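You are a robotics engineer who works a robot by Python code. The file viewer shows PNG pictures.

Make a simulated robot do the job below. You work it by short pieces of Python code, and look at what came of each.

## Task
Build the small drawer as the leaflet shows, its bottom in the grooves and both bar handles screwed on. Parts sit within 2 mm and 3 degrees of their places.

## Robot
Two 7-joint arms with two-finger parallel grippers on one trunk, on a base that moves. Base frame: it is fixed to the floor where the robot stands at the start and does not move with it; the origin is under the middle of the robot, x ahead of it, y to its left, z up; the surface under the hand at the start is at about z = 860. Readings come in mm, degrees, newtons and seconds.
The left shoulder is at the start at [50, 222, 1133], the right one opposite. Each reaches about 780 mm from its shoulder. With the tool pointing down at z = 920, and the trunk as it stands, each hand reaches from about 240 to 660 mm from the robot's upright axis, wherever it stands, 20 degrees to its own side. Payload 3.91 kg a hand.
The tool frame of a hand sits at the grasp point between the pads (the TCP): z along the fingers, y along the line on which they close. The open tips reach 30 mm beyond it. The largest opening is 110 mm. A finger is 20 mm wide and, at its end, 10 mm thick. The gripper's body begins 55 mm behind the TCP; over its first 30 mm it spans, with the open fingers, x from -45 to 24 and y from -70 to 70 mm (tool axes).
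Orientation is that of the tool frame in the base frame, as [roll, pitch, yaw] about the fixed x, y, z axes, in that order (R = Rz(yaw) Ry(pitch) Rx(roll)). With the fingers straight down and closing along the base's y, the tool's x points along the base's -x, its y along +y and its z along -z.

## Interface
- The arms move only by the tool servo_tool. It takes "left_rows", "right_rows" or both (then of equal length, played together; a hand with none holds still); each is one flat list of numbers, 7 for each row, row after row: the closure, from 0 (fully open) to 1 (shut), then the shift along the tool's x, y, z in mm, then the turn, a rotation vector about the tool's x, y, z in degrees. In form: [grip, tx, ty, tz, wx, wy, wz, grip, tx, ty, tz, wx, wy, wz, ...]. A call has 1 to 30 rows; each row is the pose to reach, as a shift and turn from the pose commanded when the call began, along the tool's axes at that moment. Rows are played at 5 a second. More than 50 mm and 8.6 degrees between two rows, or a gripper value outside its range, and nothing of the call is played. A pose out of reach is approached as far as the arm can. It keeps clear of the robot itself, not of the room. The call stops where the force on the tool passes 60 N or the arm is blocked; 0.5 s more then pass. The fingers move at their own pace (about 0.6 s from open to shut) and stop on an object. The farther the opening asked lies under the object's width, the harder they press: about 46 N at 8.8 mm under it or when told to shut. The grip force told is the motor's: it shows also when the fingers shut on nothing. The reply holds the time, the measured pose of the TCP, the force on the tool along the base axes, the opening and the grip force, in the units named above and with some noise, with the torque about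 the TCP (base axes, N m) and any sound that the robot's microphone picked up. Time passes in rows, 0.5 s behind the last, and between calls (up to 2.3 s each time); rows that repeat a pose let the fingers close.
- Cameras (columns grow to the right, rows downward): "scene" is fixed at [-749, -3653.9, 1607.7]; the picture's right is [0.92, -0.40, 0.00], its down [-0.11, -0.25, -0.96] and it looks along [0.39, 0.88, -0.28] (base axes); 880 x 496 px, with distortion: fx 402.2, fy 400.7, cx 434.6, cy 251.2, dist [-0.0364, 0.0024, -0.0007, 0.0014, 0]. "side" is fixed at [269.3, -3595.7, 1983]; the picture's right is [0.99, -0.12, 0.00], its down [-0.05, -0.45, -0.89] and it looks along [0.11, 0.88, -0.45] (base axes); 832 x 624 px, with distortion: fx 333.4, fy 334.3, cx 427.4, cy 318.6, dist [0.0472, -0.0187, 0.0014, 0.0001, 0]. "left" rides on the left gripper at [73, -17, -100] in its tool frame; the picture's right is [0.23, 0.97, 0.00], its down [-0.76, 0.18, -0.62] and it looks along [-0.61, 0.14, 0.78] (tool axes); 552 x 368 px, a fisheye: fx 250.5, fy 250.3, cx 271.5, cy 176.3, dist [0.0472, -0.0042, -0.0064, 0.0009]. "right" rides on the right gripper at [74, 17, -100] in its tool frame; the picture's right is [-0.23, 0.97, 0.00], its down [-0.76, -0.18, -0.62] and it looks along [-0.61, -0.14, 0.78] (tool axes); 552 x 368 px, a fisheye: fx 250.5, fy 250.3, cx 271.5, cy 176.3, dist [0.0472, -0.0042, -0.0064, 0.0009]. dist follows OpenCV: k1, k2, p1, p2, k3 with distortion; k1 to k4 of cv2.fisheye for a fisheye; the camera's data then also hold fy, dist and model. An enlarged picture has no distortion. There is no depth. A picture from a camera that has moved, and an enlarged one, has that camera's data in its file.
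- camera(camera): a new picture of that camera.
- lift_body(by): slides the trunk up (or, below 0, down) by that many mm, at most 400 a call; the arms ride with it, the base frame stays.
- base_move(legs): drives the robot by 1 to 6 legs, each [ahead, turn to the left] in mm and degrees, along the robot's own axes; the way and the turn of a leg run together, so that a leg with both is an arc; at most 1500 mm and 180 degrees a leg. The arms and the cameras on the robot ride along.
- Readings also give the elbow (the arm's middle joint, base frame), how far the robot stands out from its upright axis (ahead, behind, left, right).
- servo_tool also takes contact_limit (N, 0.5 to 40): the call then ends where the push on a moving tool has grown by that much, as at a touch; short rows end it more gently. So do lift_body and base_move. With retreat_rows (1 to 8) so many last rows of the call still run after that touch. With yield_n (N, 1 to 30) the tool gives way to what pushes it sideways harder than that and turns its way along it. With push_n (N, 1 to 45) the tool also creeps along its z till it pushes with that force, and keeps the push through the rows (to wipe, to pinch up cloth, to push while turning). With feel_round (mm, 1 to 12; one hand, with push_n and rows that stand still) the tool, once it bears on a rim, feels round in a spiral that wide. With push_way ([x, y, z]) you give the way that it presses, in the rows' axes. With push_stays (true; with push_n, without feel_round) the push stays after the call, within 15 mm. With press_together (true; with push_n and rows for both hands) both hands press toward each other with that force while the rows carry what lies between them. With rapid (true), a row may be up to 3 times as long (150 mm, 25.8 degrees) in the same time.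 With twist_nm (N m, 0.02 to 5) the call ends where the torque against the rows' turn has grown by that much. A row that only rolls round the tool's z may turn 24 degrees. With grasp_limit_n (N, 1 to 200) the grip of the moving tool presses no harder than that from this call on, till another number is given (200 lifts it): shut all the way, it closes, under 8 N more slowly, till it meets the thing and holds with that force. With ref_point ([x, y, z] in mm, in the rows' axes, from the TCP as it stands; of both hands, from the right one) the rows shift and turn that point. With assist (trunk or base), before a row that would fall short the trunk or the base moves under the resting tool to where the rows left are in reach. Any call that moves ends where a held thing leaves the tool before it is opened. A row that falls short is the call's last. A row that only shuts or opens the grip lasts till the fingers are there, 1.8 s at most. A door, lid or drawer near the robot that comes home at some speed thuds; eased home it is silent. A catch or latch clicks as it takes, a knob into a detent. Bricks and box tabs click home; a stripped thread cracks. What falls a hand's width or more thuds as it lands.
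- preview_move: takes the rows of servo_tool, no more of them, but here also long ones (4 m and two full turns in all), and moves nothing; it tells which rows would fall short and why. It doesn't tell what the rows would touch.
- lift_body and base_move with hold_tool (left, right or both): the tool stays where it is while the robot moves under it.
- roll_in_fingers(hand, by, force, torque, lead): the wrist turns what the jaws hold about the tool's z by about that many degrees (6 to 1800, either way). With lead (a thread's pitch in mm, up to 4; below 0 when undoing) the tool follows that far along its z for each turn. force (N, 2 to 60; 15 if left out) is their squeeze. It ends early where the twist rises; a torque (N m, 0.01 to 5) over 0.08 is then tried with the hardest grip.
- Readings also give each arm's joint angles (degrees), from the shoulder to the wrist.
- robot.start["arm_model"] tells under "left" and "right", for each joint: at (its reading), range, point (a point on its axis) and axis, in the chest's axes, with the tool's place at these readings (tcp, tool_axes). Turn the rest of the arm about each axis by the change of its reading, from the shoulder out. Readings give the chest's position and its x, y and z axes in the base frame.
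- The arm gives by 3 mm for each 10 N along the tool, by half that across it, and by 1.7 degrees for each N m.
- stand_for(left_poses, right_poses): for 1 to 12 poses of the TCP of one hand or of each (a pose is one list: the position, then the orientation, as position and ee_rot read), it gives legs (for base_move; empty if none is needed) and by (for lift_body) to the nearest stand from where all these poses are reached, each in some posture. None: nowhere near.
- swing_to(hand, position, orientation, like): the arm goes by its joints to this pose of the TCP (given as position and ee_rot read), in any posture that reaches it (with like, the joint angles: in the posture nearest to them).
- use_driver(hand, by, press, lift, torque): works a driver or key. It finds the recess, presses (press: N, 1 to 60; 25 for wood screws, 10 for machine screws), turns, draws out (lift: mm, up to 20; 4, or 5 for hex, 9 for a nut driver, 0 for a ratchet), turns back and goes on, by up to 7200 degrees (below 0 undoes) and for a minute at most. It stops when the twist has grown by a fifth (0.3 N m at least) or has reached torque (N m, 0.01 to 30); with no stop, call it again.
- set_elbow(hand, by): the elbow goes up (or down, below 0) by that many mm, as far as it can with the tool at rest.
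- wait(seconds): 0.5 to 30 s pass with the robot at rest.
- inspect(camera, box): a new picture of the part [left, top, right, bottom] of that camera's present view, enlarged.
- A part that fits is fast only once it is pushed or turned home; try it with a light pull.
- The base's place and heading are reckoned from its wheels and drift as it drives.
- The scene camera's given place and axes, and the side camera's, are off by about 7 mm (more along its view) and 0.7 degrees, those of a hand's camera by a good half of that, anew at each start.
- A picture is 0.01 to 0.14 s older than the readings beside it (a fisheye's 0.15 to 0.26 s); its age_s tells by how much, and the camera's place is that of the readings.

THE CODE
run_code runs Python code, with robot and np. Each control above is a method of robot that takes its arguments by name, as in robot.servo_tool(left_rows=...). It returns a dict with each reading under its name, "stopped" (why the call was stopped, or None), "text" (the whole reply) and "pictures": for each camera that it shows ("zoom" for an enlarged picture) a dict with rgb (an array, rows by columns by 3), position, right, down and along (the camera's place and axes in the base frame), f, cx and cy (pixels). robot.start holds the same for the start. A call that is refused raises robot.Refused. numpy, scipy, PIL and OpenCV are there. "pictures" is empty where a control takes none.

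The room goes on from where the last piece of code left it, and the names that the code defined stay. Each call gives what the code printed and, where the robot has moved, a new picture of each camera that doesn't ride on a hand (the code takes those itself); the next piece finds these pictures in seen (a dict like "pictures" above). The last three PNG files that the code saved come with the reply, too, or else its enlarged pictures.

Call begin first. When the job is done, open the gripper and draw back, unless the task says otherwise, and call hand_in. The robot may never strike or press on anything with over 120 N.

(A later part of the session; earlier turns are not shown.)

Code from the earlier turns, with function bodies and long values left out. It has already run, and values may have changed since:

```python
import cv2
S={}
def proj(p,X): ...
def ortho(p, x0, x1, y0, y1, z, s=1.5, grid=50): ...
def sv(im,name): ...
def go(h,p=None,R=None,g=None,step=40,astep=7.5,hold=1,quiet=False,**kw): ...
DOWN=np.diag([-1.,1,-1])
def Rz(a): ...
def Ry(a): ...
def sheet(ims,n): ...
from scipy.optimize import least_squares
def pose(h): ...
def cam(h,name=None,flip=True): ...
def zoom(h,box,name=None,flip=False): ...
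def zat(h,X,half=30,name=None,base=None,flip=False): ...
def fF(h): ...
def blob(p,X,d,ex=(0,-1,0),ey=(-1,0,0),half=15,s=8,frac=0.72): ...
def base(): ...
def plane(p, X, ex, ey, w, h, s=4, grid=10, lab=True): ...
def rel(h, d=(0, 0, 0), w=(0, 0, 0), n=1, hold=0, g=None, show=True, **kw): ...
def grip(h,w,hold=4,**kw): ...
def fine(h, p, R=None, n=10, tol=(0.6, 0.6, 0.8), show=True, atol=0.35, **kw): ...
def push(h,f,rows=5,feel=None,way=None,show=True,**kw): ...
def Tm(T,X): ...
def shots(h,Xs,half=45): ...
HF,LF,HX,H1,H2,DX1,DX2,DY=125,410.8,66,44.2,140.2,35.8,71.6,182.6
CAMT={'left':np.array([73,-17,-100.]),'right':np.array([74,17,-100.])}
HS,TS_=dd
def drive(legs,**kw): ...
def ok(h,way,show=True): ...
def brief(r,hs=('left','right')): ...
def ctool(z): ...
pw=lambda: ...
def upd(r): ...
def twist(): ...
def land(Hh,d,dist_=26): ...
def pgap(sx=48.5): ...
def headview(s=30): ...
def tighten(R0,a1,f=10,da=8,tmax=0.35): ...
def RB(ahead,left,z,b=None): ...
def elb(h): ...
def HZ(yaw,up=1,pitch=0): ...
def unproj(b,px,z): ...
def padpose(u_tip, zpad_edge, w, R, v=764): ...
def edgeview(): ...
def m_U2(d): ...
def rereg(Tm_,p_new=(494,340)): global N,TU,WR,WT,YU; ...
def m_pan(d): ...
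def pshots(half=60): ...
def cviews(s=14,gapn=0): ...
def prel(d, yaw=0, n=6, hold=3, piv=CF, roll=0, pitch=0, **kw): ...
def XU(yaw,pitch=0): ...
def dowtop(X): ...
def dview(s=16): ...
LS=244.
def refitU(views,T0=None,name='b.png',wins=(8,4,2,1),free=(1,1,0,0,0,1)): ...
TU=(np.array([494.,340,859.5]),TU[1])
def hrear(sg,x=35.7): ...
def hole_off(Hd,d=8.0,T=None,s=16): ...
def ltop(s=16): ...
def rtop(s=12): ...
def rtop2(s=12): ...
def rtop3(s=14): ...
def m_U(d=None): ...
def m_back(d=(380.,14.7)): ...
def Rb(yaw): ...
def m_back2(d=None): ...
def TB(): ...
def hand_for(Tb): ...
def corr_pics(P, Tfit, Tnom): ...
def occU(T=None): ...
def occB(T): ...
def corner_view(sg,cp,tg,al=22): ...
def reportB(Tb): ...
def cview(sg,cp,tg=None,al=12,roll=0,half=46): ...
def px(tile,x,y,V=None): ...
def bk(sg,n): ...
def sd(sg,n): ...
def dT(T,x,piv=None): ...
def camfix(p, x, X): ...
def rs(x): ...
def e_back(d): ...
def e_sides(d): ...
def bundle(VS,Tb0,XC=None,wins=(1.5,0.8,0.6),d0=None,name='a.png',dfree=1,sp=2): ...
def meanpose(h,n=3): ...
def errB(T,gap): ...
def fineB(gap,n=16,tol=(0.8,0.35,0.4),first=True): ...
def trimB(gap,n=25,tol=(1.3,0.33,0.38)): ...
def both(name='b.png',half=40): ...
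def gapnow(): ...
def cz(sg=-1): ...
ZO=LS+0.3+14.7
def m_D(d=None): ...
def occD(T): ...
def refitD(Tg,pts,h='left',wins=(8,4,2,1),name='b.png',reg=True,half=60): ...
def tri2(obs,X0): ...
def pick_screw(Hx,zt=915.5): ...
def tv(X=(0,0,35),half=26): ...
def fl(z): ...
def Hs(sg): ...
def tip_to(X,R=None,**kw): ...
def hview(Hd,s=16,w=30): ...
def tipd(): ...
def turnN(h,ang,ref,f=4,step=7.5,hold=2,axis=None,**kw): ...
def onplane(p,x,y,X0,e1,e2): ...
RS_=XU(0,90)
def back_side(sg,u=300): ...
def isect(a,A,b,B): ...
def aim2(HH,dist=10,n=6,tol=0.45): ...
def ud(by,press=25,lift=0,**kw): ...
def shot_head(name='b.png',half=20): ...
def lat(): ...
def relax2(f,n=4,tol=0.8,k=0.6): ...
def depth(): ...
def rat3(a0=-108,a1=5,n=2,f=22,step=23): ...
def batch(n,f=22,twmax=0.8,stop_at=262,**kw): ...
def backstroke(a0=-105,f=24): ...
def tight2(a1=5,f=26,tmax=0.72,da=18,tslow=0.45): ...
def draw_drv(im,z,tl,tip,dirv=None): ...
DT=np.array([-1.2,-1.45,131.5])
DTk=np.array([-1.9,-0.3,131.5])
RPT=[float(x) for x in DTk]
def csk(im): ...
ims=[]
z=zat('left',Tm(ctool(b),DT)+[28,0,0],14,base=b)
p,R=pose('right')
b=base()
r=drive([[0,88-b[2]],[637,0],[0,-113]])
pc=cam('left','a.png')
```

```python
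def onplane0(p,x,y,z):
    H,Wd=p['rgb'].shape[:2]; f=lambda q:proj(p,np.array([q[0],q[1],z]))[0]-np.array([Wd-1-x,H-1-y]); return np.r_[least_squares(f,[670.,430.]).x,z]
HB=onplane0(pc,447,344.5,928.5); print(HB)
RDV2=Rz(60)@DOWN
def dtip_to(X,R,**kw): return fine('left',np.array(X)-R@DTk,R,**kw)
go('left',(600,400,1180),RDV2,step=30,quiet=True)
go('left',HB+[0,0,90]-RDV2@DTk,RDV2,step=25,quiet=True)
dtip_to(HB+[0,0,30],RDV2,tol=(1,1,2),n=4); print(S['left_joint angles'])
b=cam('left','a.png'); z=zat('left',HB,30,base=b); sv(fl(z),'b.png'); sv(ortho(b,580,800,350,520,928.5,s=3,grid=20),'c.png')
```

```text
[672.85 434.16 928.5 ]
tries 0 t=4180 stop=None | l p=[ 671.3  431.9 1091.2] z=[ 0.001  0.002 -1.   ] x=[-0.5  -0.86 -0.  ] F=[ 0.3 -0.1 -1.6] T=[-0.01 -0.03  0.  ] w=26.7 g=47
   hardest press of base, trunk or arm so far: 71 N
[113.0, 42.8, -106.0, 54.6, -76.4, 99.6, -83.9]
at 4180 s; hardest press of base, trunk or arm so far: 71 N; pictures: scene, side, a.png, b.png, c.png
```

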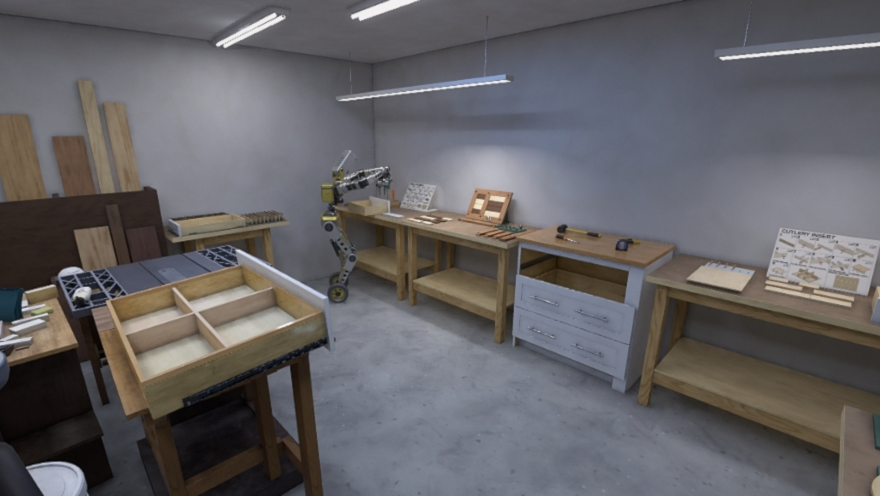

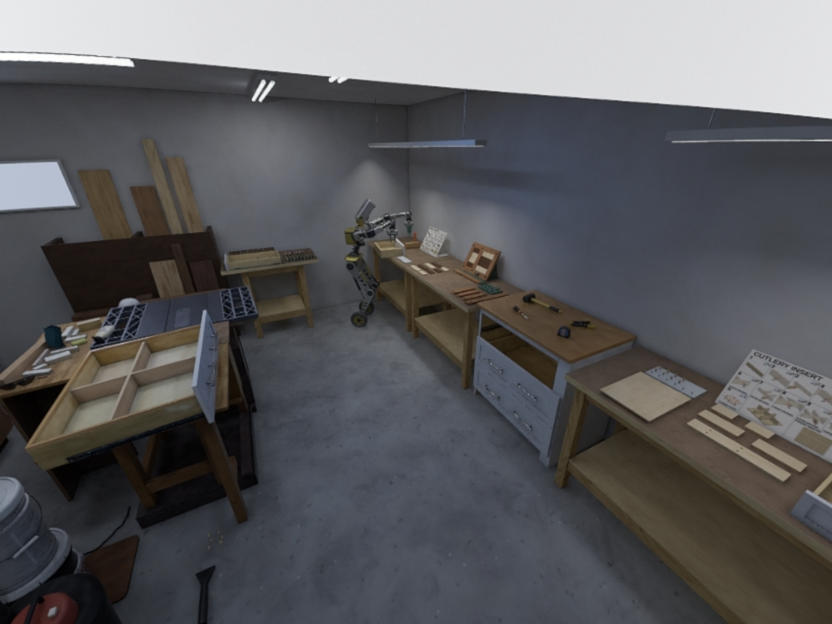

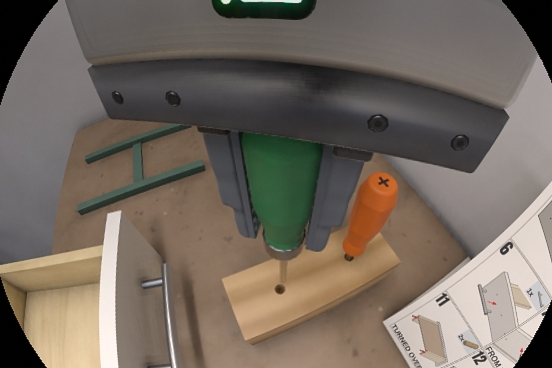

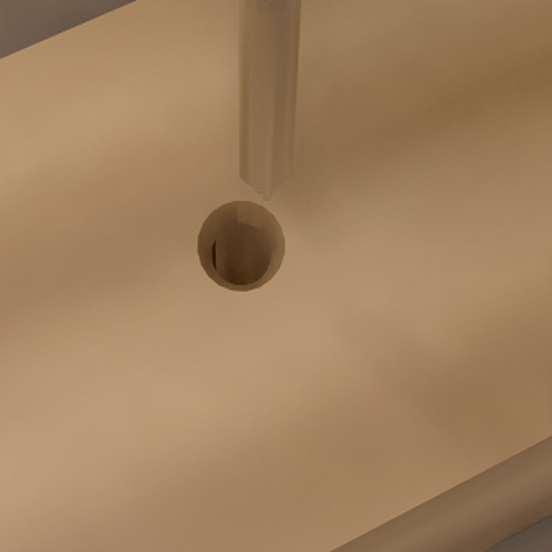

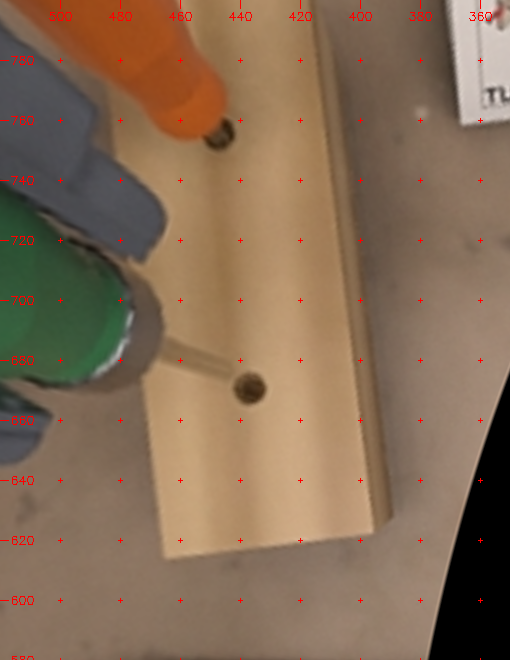

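```python
HB=onplane(z,241,245.5,(671,436,928.5),(1,0,0),(0,1,0)); tl=ctool(b); off=Tm(tl,DT)-Tm(pose('left'),DTk); print(HB,off)
RDV2=Rz(47)@DOWN
dtip_to(HB+[0,0,14],RDV2,tol=(0.6,0.6,2),n=6)
b=cam('left'); z=zat('left',HB,20,base=b); Y,dd,im=blob(z,HB,10.5,half=14,s=12,frac=0.85); print(Y,dd,Tm(ctool(b),DT))
sv(sheet([fl(z),plane(z,HB,(0,-1,0),(-1,0,0),24,24,23,2)],2),'b.png')
```

```text
[670.04 437.34 928.5 ] [-0.59  0.09  0.31]
tries 1 t=4182 stop=None | l p=[ 668.   436.5 1075.3] z=[ 0.004  0.001 -1.   ] x=[-0.68 -0.73 -0.  ] F=[ 0.5 -1.  -0.5] T=[-0.03  0.03  0.  ] w=26.7 g=46
   hardest press of base, trunk or arm so far: 71 N
None None [669.59 437.23 943.92]
at 4182 s; hardest press of base, trunk or arm so far: 71 N; pictures: scene, side, b.png
```

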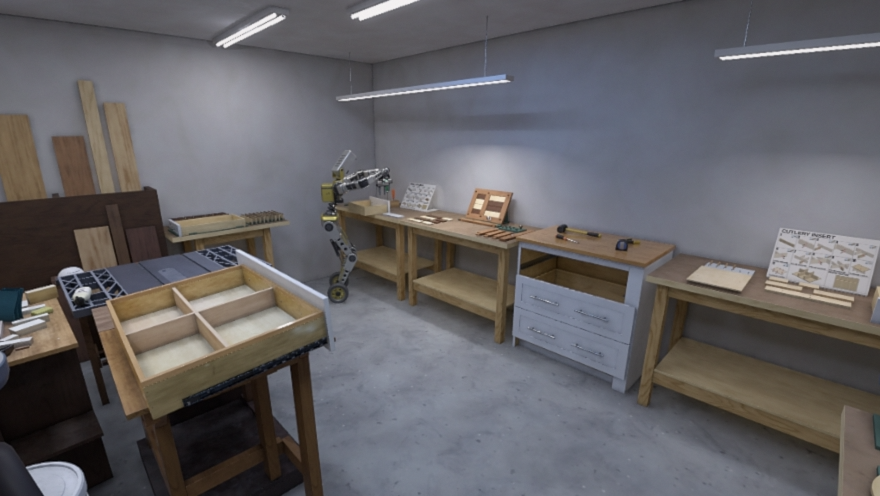

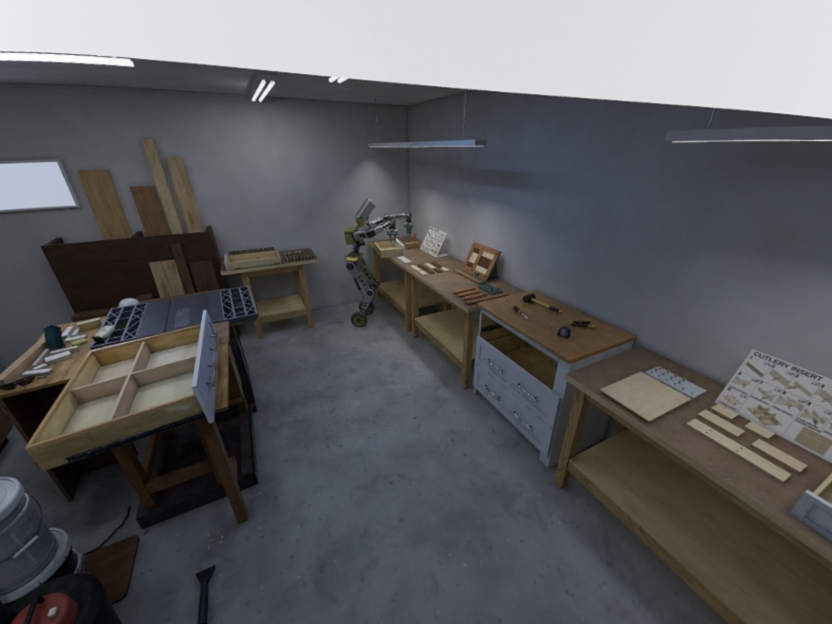

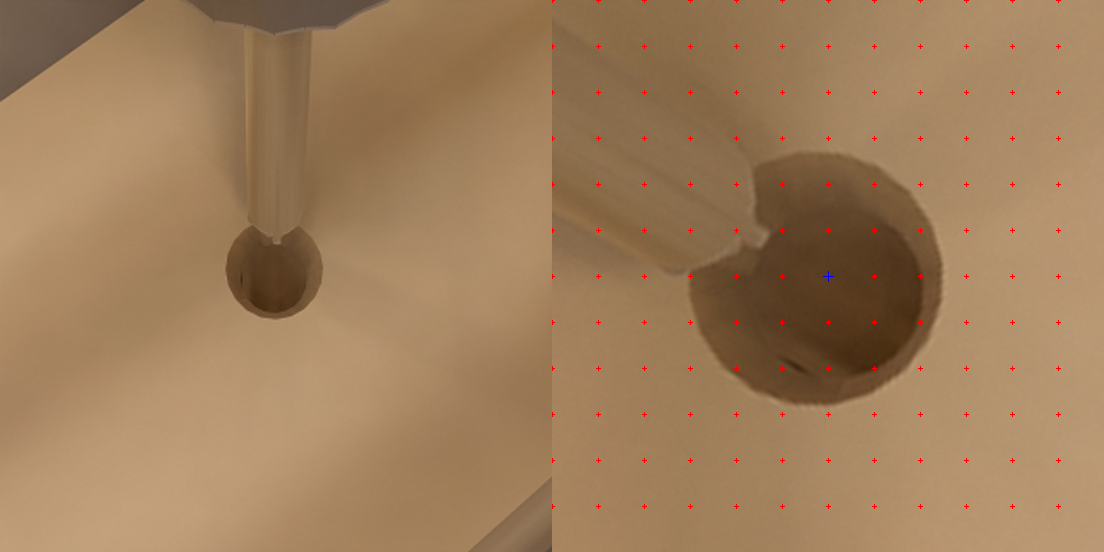

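```python
r=rel('left',(0.3,0.6,-30),n=8,hold=1,contact_limit=4); print(lat())
if not r['stopped']:
    r=rel('left',(0,0,-40),n=10,hold=1,contact_limit=4); print(lat())
if not r['stopped']:
    for i in range(4):
        r=push('left',3,rows=6)
        if fF('left')[2]>1.5: break
cam('left','a.png'); zoom('side',[385,205,435,250],'c.png');
```

```text
t=4184 stop=None | l p=[ 668.6  436.8 1044.5] z=[ 0.004 -0.001 -1.   ] x=[-0.68 -0.73 -0.  ] F=[ 0.3  0.5 -1.5] T=[-0.05  0.01  0.  ] w=26.7 g=46
   hardest press of base, trunk or arm so far: 71 N
[-0.08 -0.37  0.  ]
t=4186 stop=None | l p=[ 668.5  435.3 1005.2] z=[ 0.006  0.004 -1.   ] x=[-0.68 -0.73 -0.01] F=[ 0.1  0.3 -0.4] T=[-0.07  0.01  0.02] w=26.7 g=46
   hardest press of base, trunk or arm so far: 71 N
[-0.11 -0.52 -0.  ]
t=4188 stop=None | l p=[ 667.4  436.9 1001.4] z=[ 0.009  0.004 -1.   ] x=[-0.68 -0.73 -0.01] F=[-0.6 -0.2  3.7] T=[ 0.03  0.04 -0.02] w=26.7 g=46
   hardest press of base, trunk or arm so far: 71 N
at 4188 s; hardest press of base, trunk or arm so far: 71 N; pictures: scene, side, a.png, c.png
```

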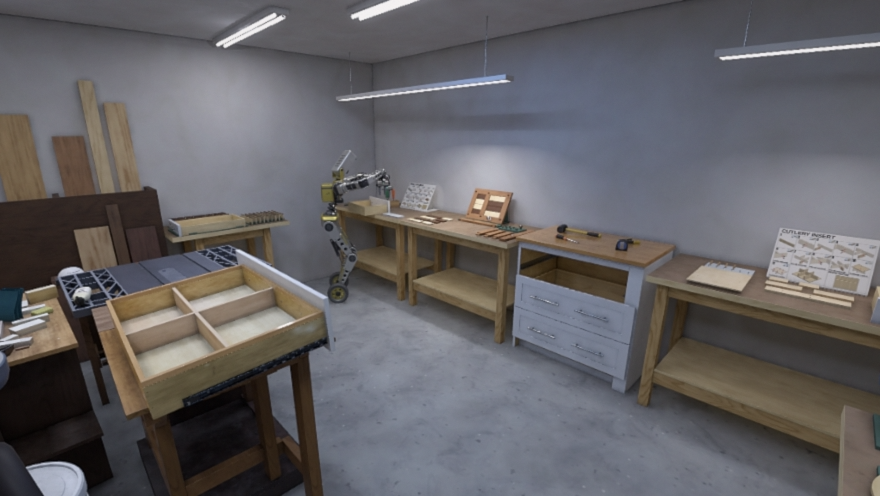

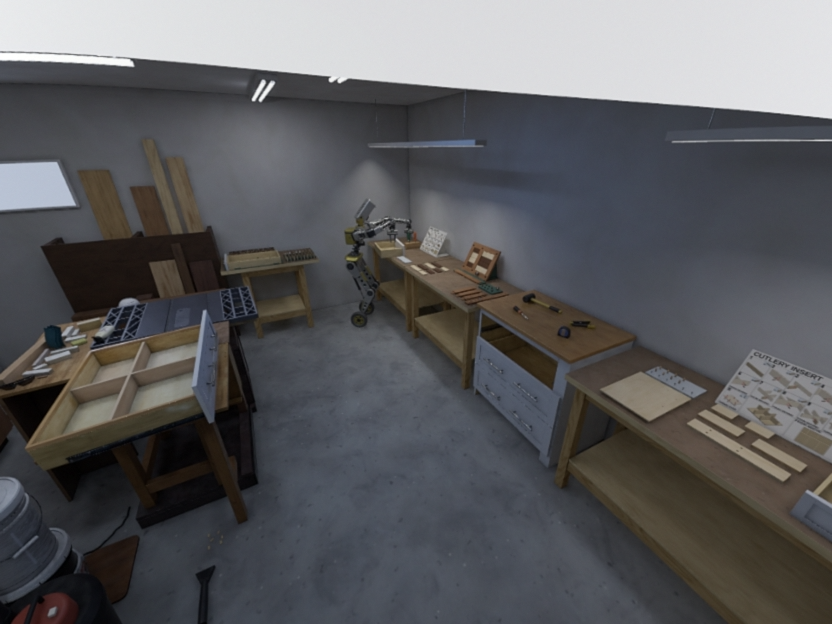

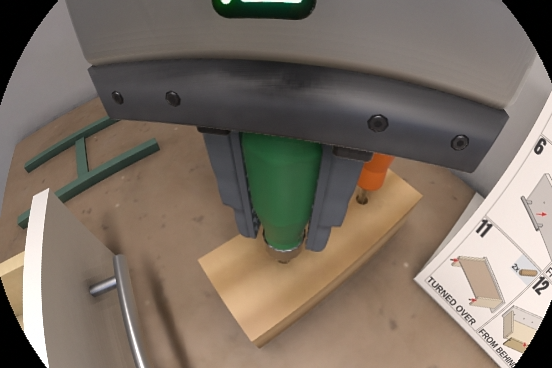

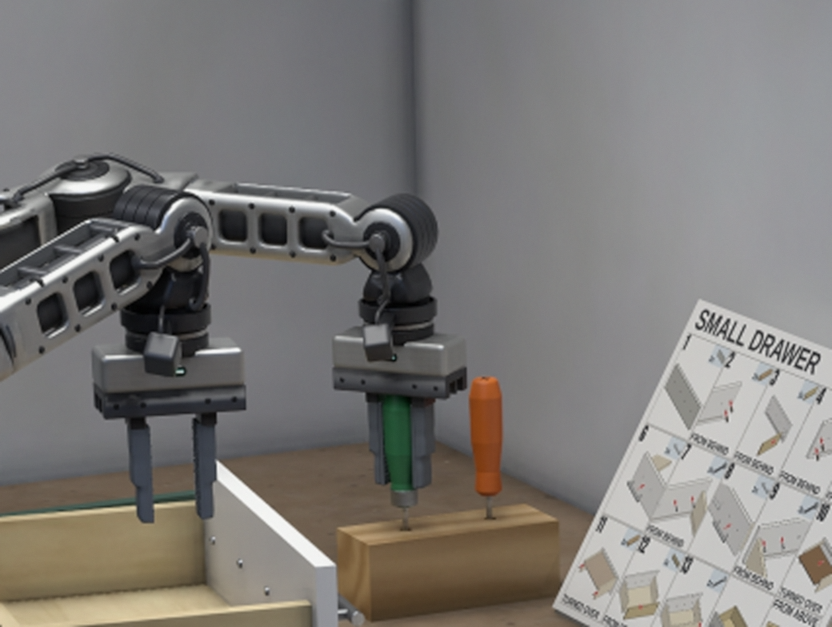

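```python
r=grip('left',32); r=grip('left',50)
r=rel('left',(0,0,110),n=8,hold=2)
go('left',(560,380,1170),XU(-110,90),step=30,quiet=True)
go('left',(470,340,1190),XU(0,90),step=30,hold=3)
pc=cam('left','a.png'); sv(ortho(pc,180,720,60,720,948.7,s=1.5,grid=50),'b.png'); zoom('side',[375,205,445,257],'c.png');
```

```text
t=4189 stop=None | l p=[ 667.5  436.6 1001.3] z=[ 0.011  0.004 -1.   ] x=[-0.68 -0.73 -0.01] F=[0.6 0.4 3.7] T=[ 0.03 -0.02  0.03] w=31.6 g=0
   hardest press of base, trunk or arm so far: 71 N
t=4190 stop=None | l p=[ 667.7  436.5 1001.4] z=[ 0.009 -0.003 -1.   ] x=[-0.68 -0.73 -0.  ] F=[-0.3  0.8  4.2] T=[ 0.01 -0.    0.02] w=49.7 g=0
   hardest press of base, trunk or arm so far: 71 N
t=4193 stop=None | l p=[ 667.4  436.  1110.5] z=[ 0.006 -0.003 -1.   ] x=[-0.68 -0.73 -0.  ] F=[-0.2  0.1 -1. ] T=[0.   0.   0.02] w=49.7 g=0
   hardest press of base, trunk or arm so far: 71 N
t=4198 stop=None | l p=[ 470.7  337.6 1192. ] z=[ 0.002  0.    -1.   ] x=[1.   0.01 0.  ] F=[ 0.4  0.3 -0.9] T=[-0.01 -0.03  0.03] w=49.7 g=0
   hardest press of base, trunk or arm so far: 71 N
at 4198 s; hardest press of base, trunk or arm so far: 71 N; pictures: scene, side, a.png, b.png, c.png
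```

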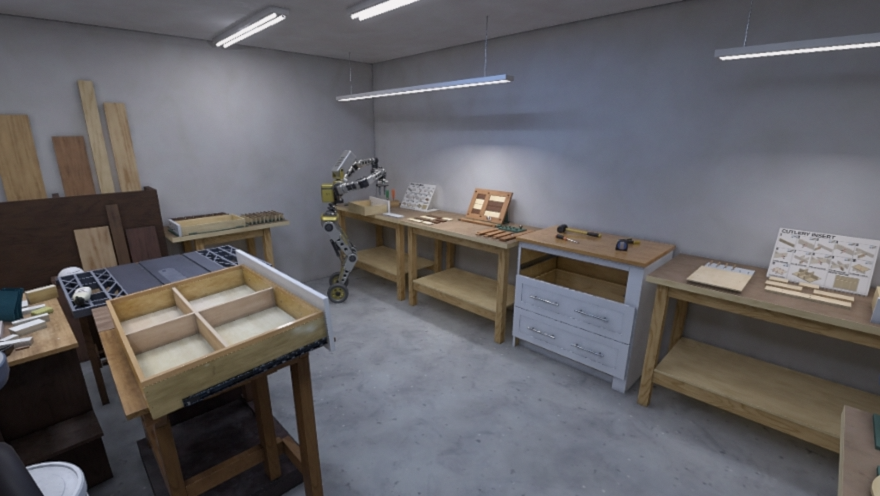

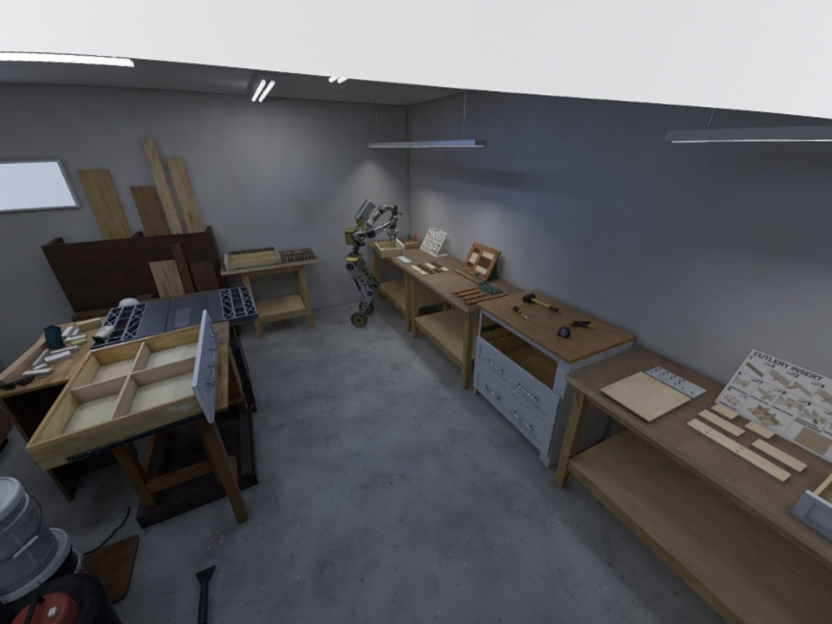

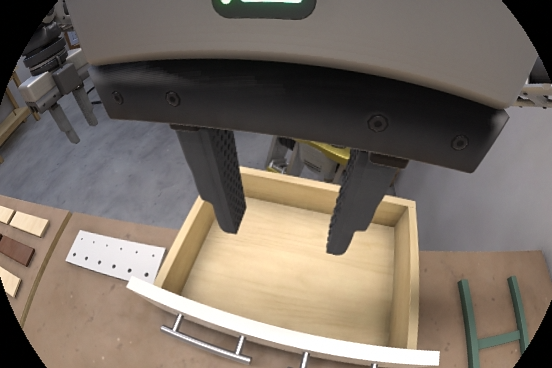

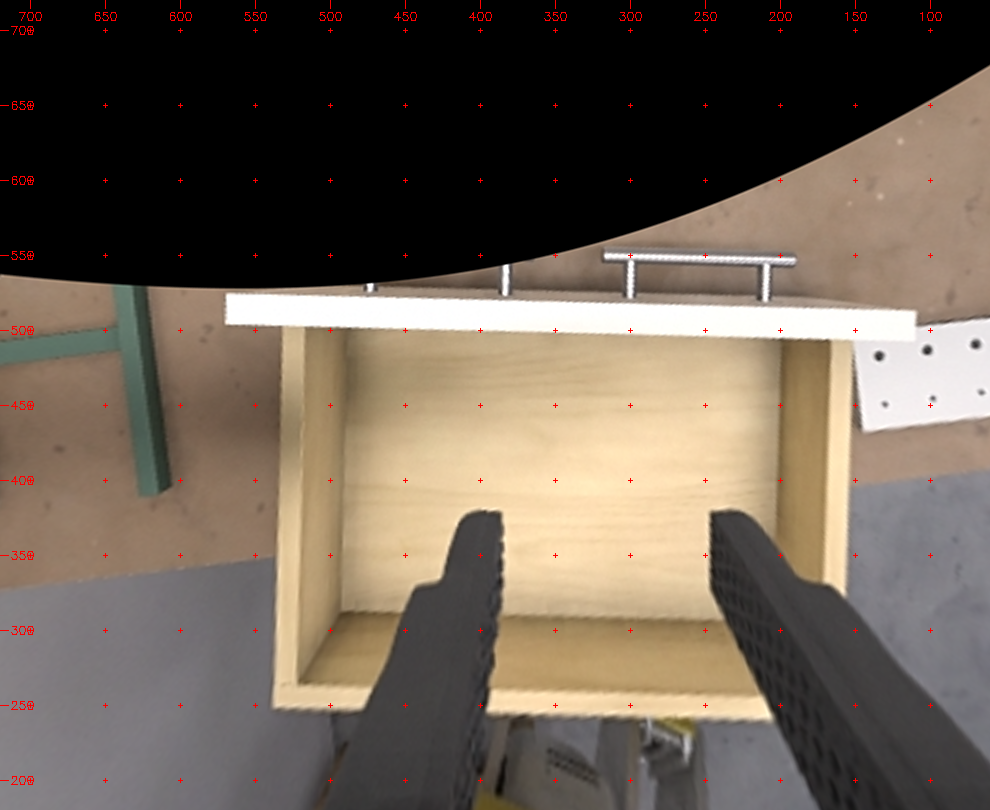

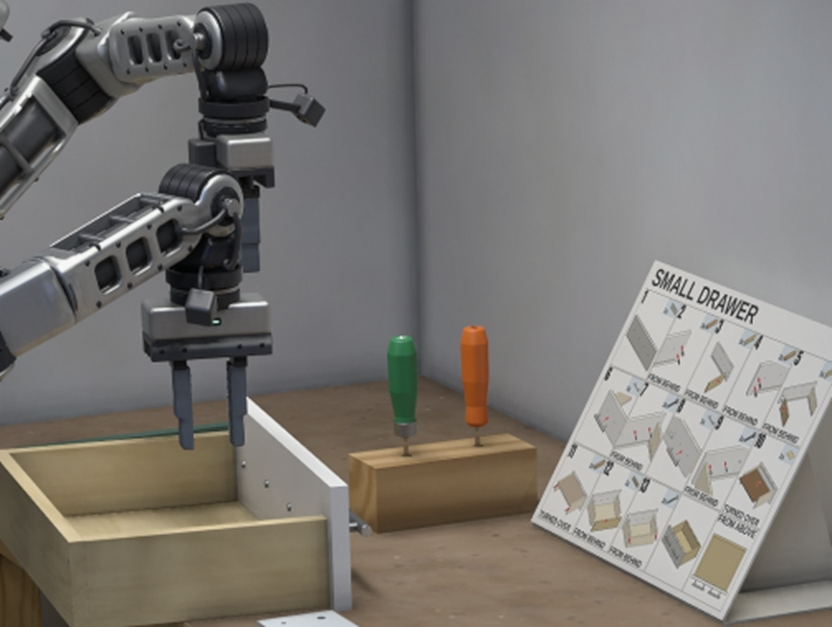

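```python
HBo=HB.copy()
Tg=(np.array([499,339,TU[0][2]]),Rz(-1.4)@TU[1])
T=refitD(Tg,[(HS,DY,LS),(HS,DY,60),(HF,-150,0),(HF,150,0),(HS,-DY,100)],wins=(5,3,1.5),reg=False,name=None); print(T)
go('left',(600,330,1190),XU(0,95),step=30,hold=3)
pc2=cam('left','a.png')
sv(np.hstack([ortho(pc2,200,720,0,760,865,s=1.1,grid=50),ortho(pc2,200,720,0,760,928.5,s=1.1,grid=50)]),'b.png')
```

```text
fit n=834 med=0.06 in0.4=84% dx [3.51 1.43 0.  ] dw [ 0.    0.   -0.03] dims []
(array([502.51, 340.43, 859.5 ]), array([[ 0.  ,  0.03, -1.  ],
       [-0.  ,  1.  ,  0.03],
       [ 1.  ,  0.  ,  0.  ]]))
t=4200 stop=None | l p=[ 596.5  330.2 1189.9] z=[-0.089 -0.002 -0.996] x=[ 1.    0.   -0.09] F=[-0.2  0.8  0.3] T=[-0.01  0.   -0.02] w=49.7 g=0
   hardest press of base, trunk or arm so far: 71 N
at 4200 s; hardest press of base, trunk or arm so far: 71 N; pictures: scene, side, a.png, b.png
```

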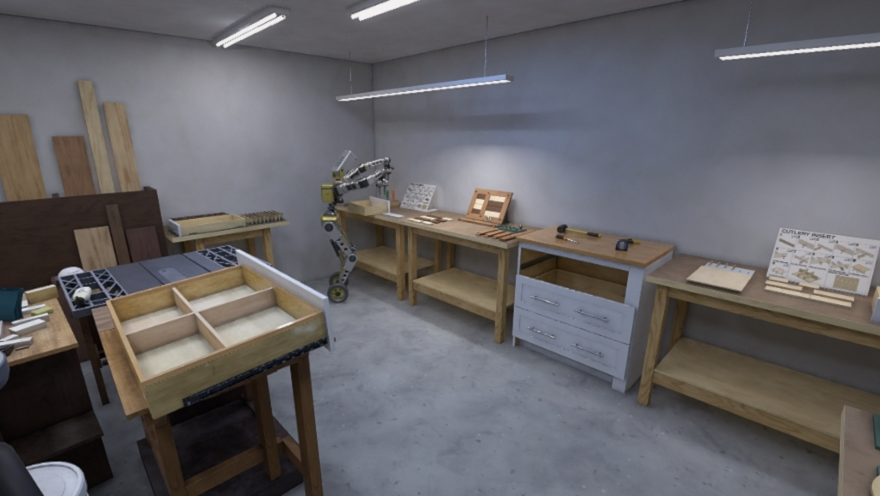

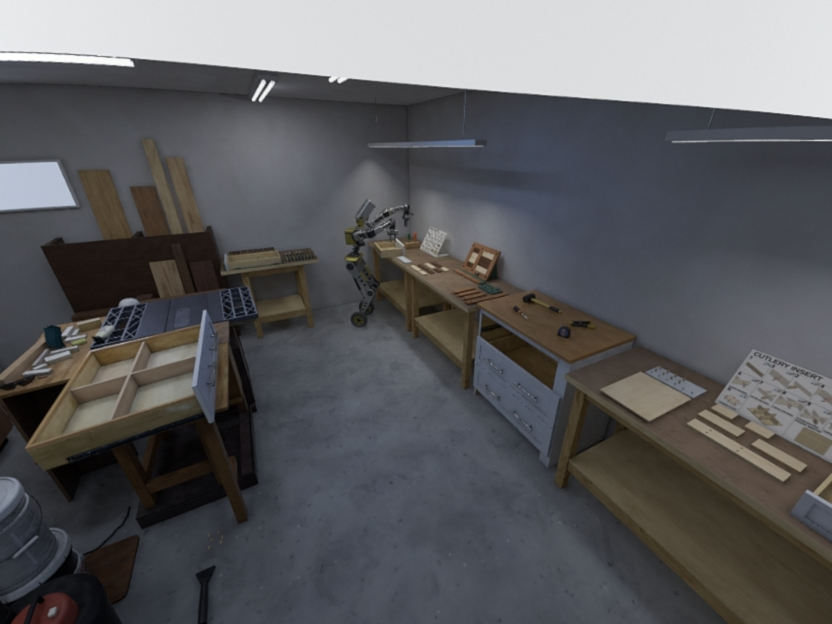

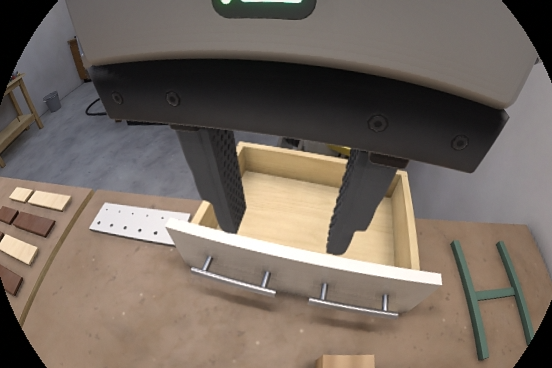

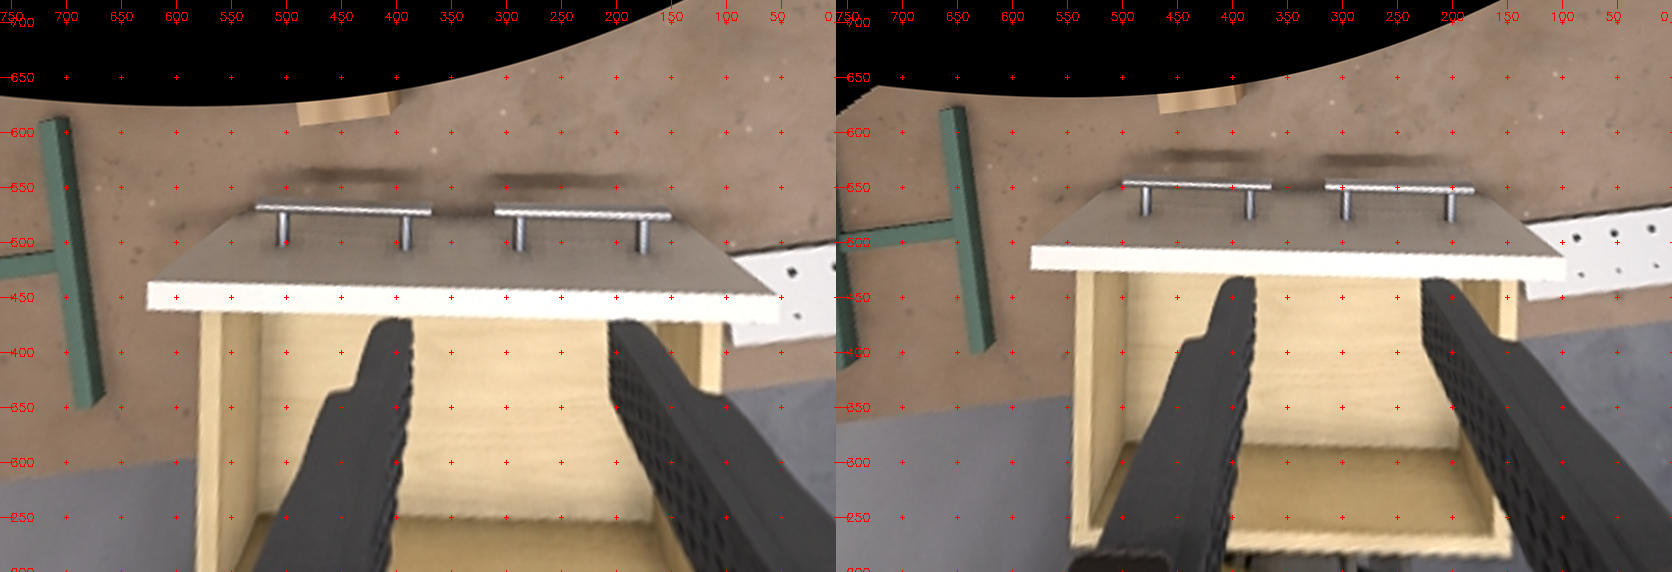

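```python
TU=T; N=-TU[1][:,2]; YU=TU[1][:,1]
def nudge(y,dist,yaw):
    R=XU(yaw,90); d=Rz(yaw)@np.array([1.,0,0]); P=Tm(TU,(0,y,ZO))+d*(-10-12); P[2]=915
    way=[(P+[40,0,150],R),(P+[0,0,110],R),(P,R),(P+d*(12+dist),R)]
    if not ok('left',way): return False
    go('left',way[0][0],R,step=35,g=1,quiet=True); go('left',way[1][0],R,step=25,quiet=True)
    r=go('left',P,R,step=20,contact_limit=4,quiet=True)
    if r['stopped']: return False
    r=go('left',way[3][0],R,step=4,contact_limit=16,hold=1)
    r=rel('left',-d*12,n=2,show=False); r=rel('left',(0,0,120),n=4,show=False); return True
nudge(-140,36,10)
go('left',(470,340,1190),XU(0,90),step=35,hold=3,quiet=True)
pc=cam('left','a.png'); sv(ortho(pc,180,620,60,720,948.7,s=1.5,grid=50),'b.png')
```

```text
every row is in reach
t=4211 stop=None | l p=[264.3 210.5 914.1] z=[ 0.004 -0.005 -1.   ] x=[0.99 0.17 0.  ] F=[-6.5 -1.7  1. ] T=[-0.02 -0.12 -0.08] w=0.1 g=31
   hardest press of base, trunk or arm so far: 71 N
at 4216 s; hardest press of base, trunk or arm so far: 71 N; pictures: scene, side, a.png, b.png
```

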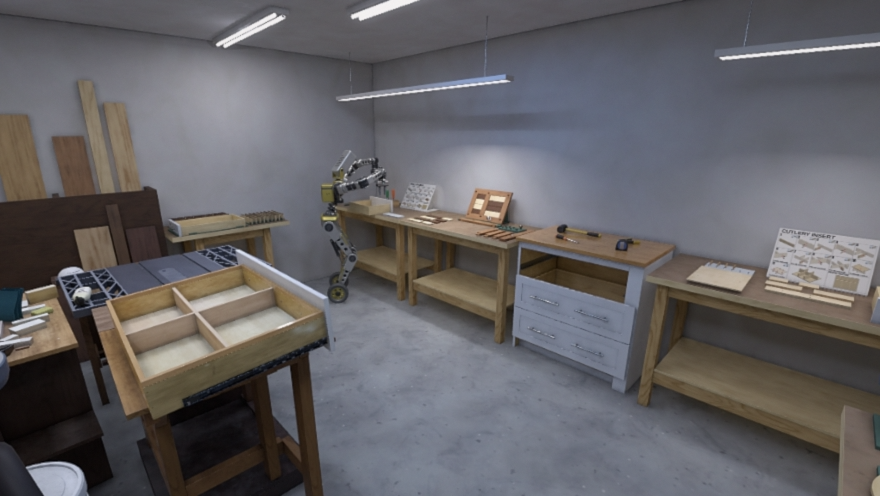

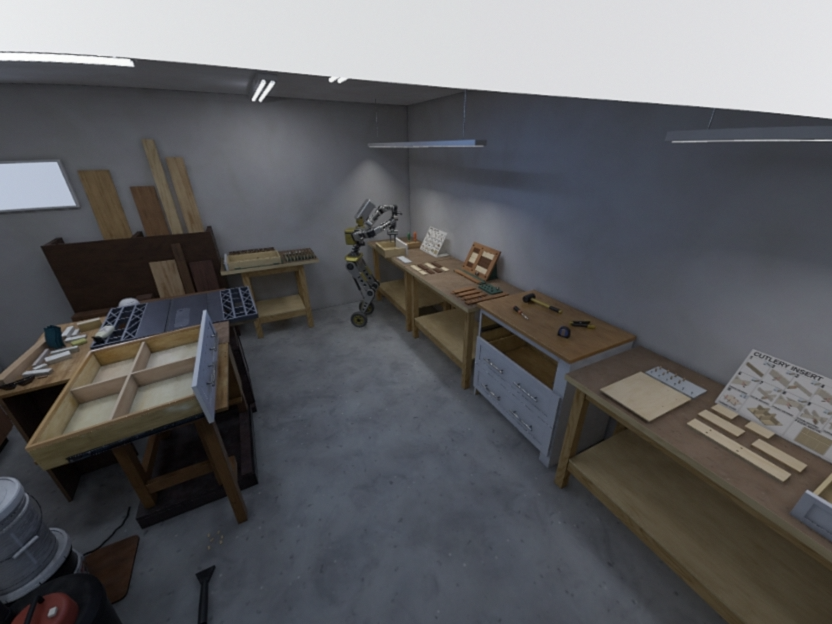

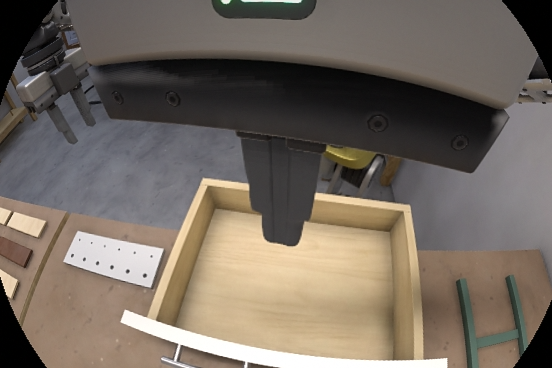

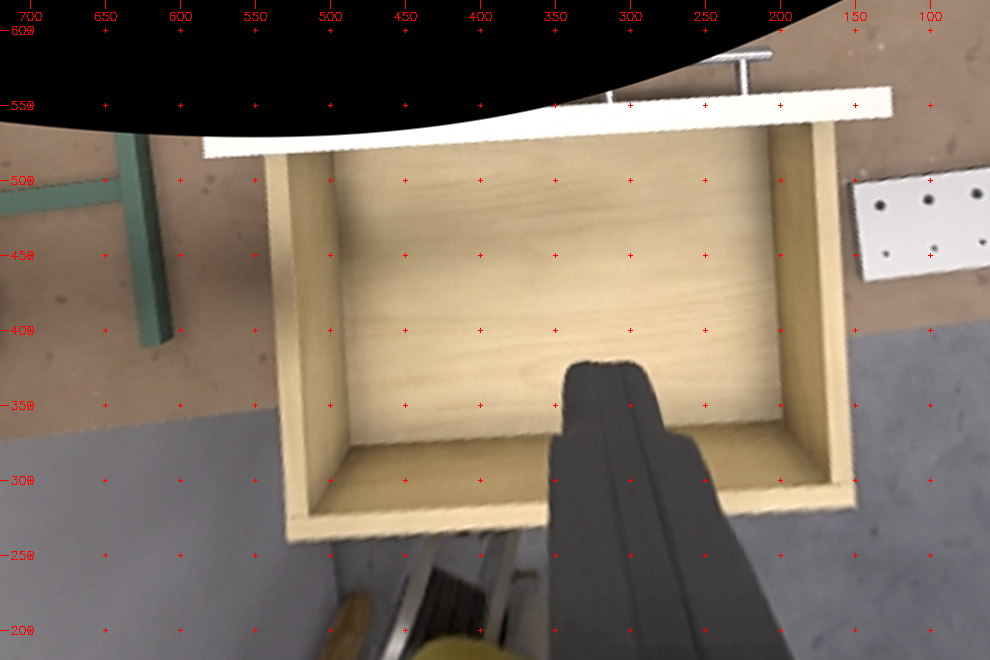

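```python
Tg=(np.array([529,355,TU[0][2]]),Rz(3.5+1.43)@TU[1])
TU=refitD(Tg,[(HS,DY,LS),(HS,DY,60),(HF,-150,0),(HS,-DY,LS),(HS,-DY,100)],wins=(5,3,1.5),reg=False,name=None); print(TU)
nudge(-115,36,12)
go('left',(610,340,1190),XU(0,95),step=35,hold=3,quiet=True)
pc=cam('left','a.png'); sv(ortho(pc,200,720,60,720,928.5,s=1.5,grid=50),'b.png'); zoom('side',[365,205,445,265],'c.png');
```

```text
fit n=867 med=0.10 in0.4=81% dx [ 0.54 -1.76 -0.  ] dw [ 0.    0.   -0.09] dims []
(array([529.54, 353.24, 859.5 ]), array([[ 0.  , -0.06, -1.  ],
       [ 0.  ,  1.  , -0.06],
       [ 1.  ,  0.  ,  0.  ]]))
every row is in reach
t=4226 stop=None | l p=[301.1 227.2 916.3] z=[-0.003  0.005 -1.   ] x=[ 0.98  0.2  -0.  ] F=[-4.1 -2.6  0.6] T=[ 0.05 -0.05 -0.04] w=0.1 g=32
   hardest press of base, trunk or arm so far: 71 N
at 4231 s; hardest press of base, trunk or arm so far: 71 N; pictures: scene, side, a.png, b.png, c.png
```

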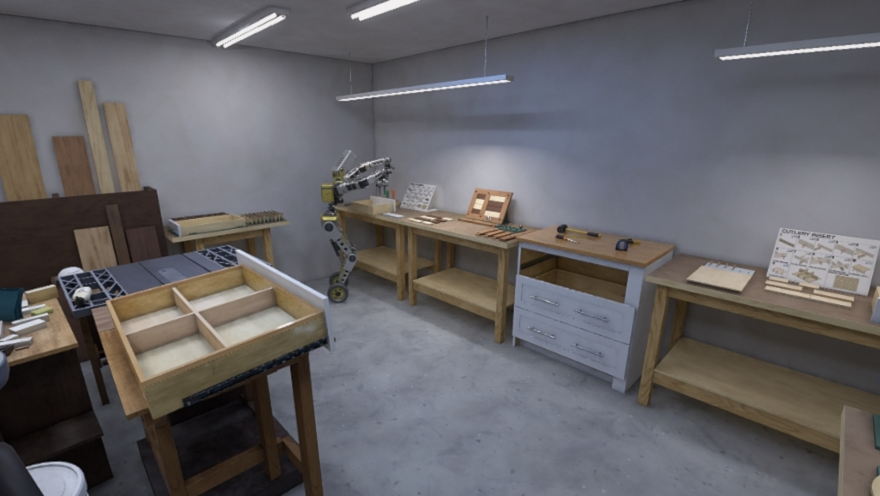

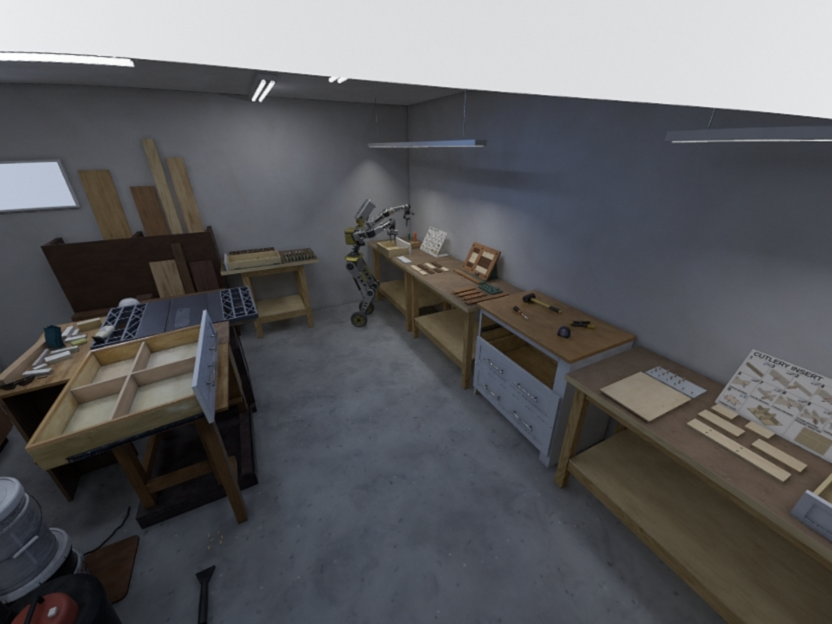

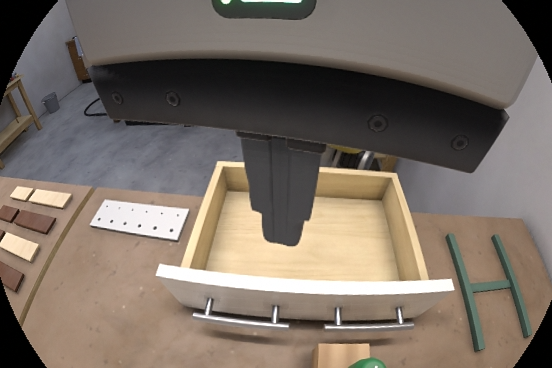

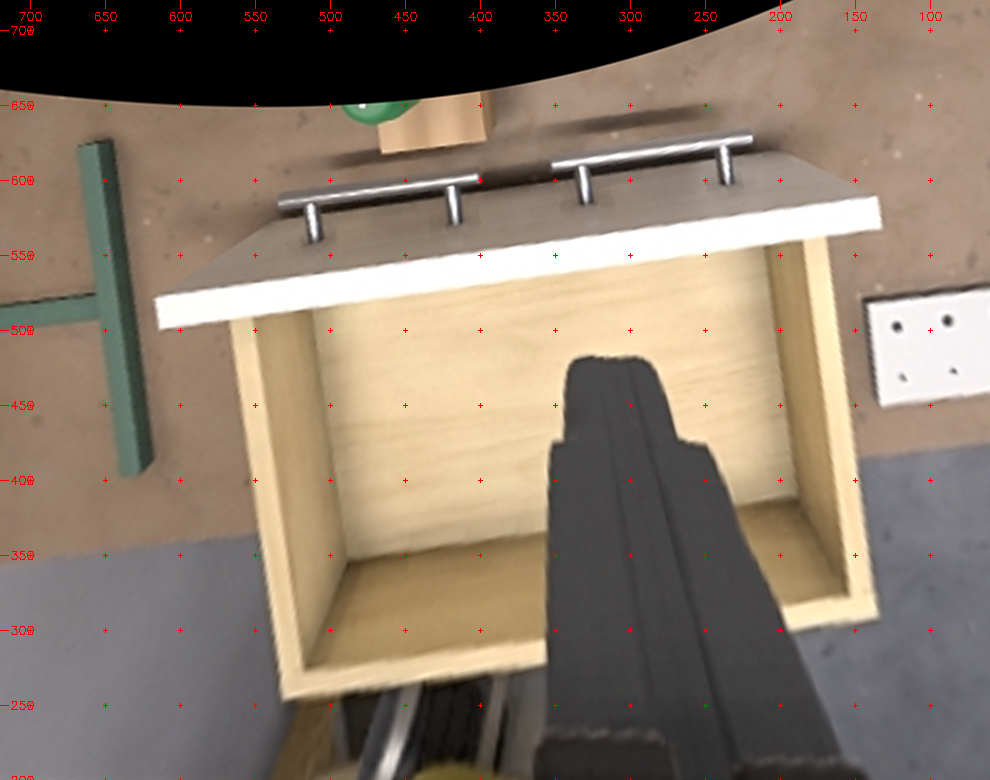

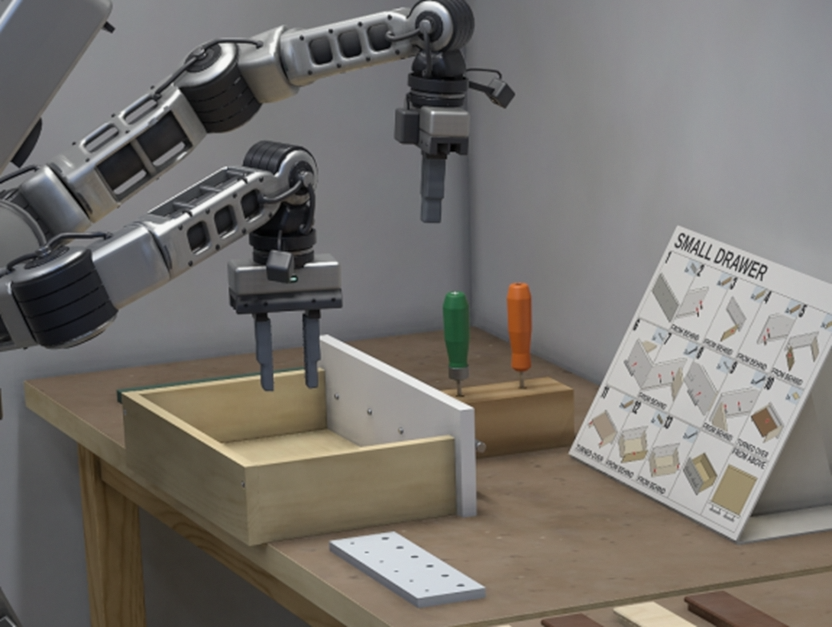

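```python
Tg=(np.array([558,367,TU[0][2]]),Rz(7.8)@Ry(-90))
TU=refitD(Tg,[(HS,DY,LS),(HS,DY,60),(HF,-150,0),(HF,150,0),(HS,-DY,LS),(HS,-DY,100)],wins=(5,3,1.5),reg=False,name=None); print(TU)
def up(p): return cv2.resize(np.ascontiguousarray(p['rgb'][::-1,::-1]),(552,552))
I1=[up(p) for p in shots('left',[Tm(TU,(65,y,-20)) for y in(-95,95)],60)]
I2=[]
for sg in(-1,1):
    # camera over the joint, a little inside
    R=XU(8-90*0,90); cp=Tm(TU,(HS+175,sg*(DY-25),25)); R=Rz(-100)@XU(0,90) if sg<0 else XU(-60,90); p=cp-R@CAMT['left']
    if ok('left',[(p,R)],show=False):
        go('left',p,R,step=35,hold=3,quiet=True); I2.append(up(shots('left',[Tm(TU,(HS-10,sg*(DY-8),3))],34)[0]))
    else: print('skip',sg,p)
sv(sheet(I1+I2,2),'b.png')
```

```text
fit n=1373 med=0.29 in0.4=56% dx [0.66 2.36 0.  ] dw [0.   0.   0.15] dims []
(array([558.66, 369.36, 859.5 ]), array([[ 0.  , -0.14, -0.99],
       [ 0.  ,  0.99, -0.14],
       [ 1.  ,  0.  ,  0.  ]]))
at 4237 s; hardest press of base, trunk or arm so far: 71 N; pictures: scene, side, b.png
```

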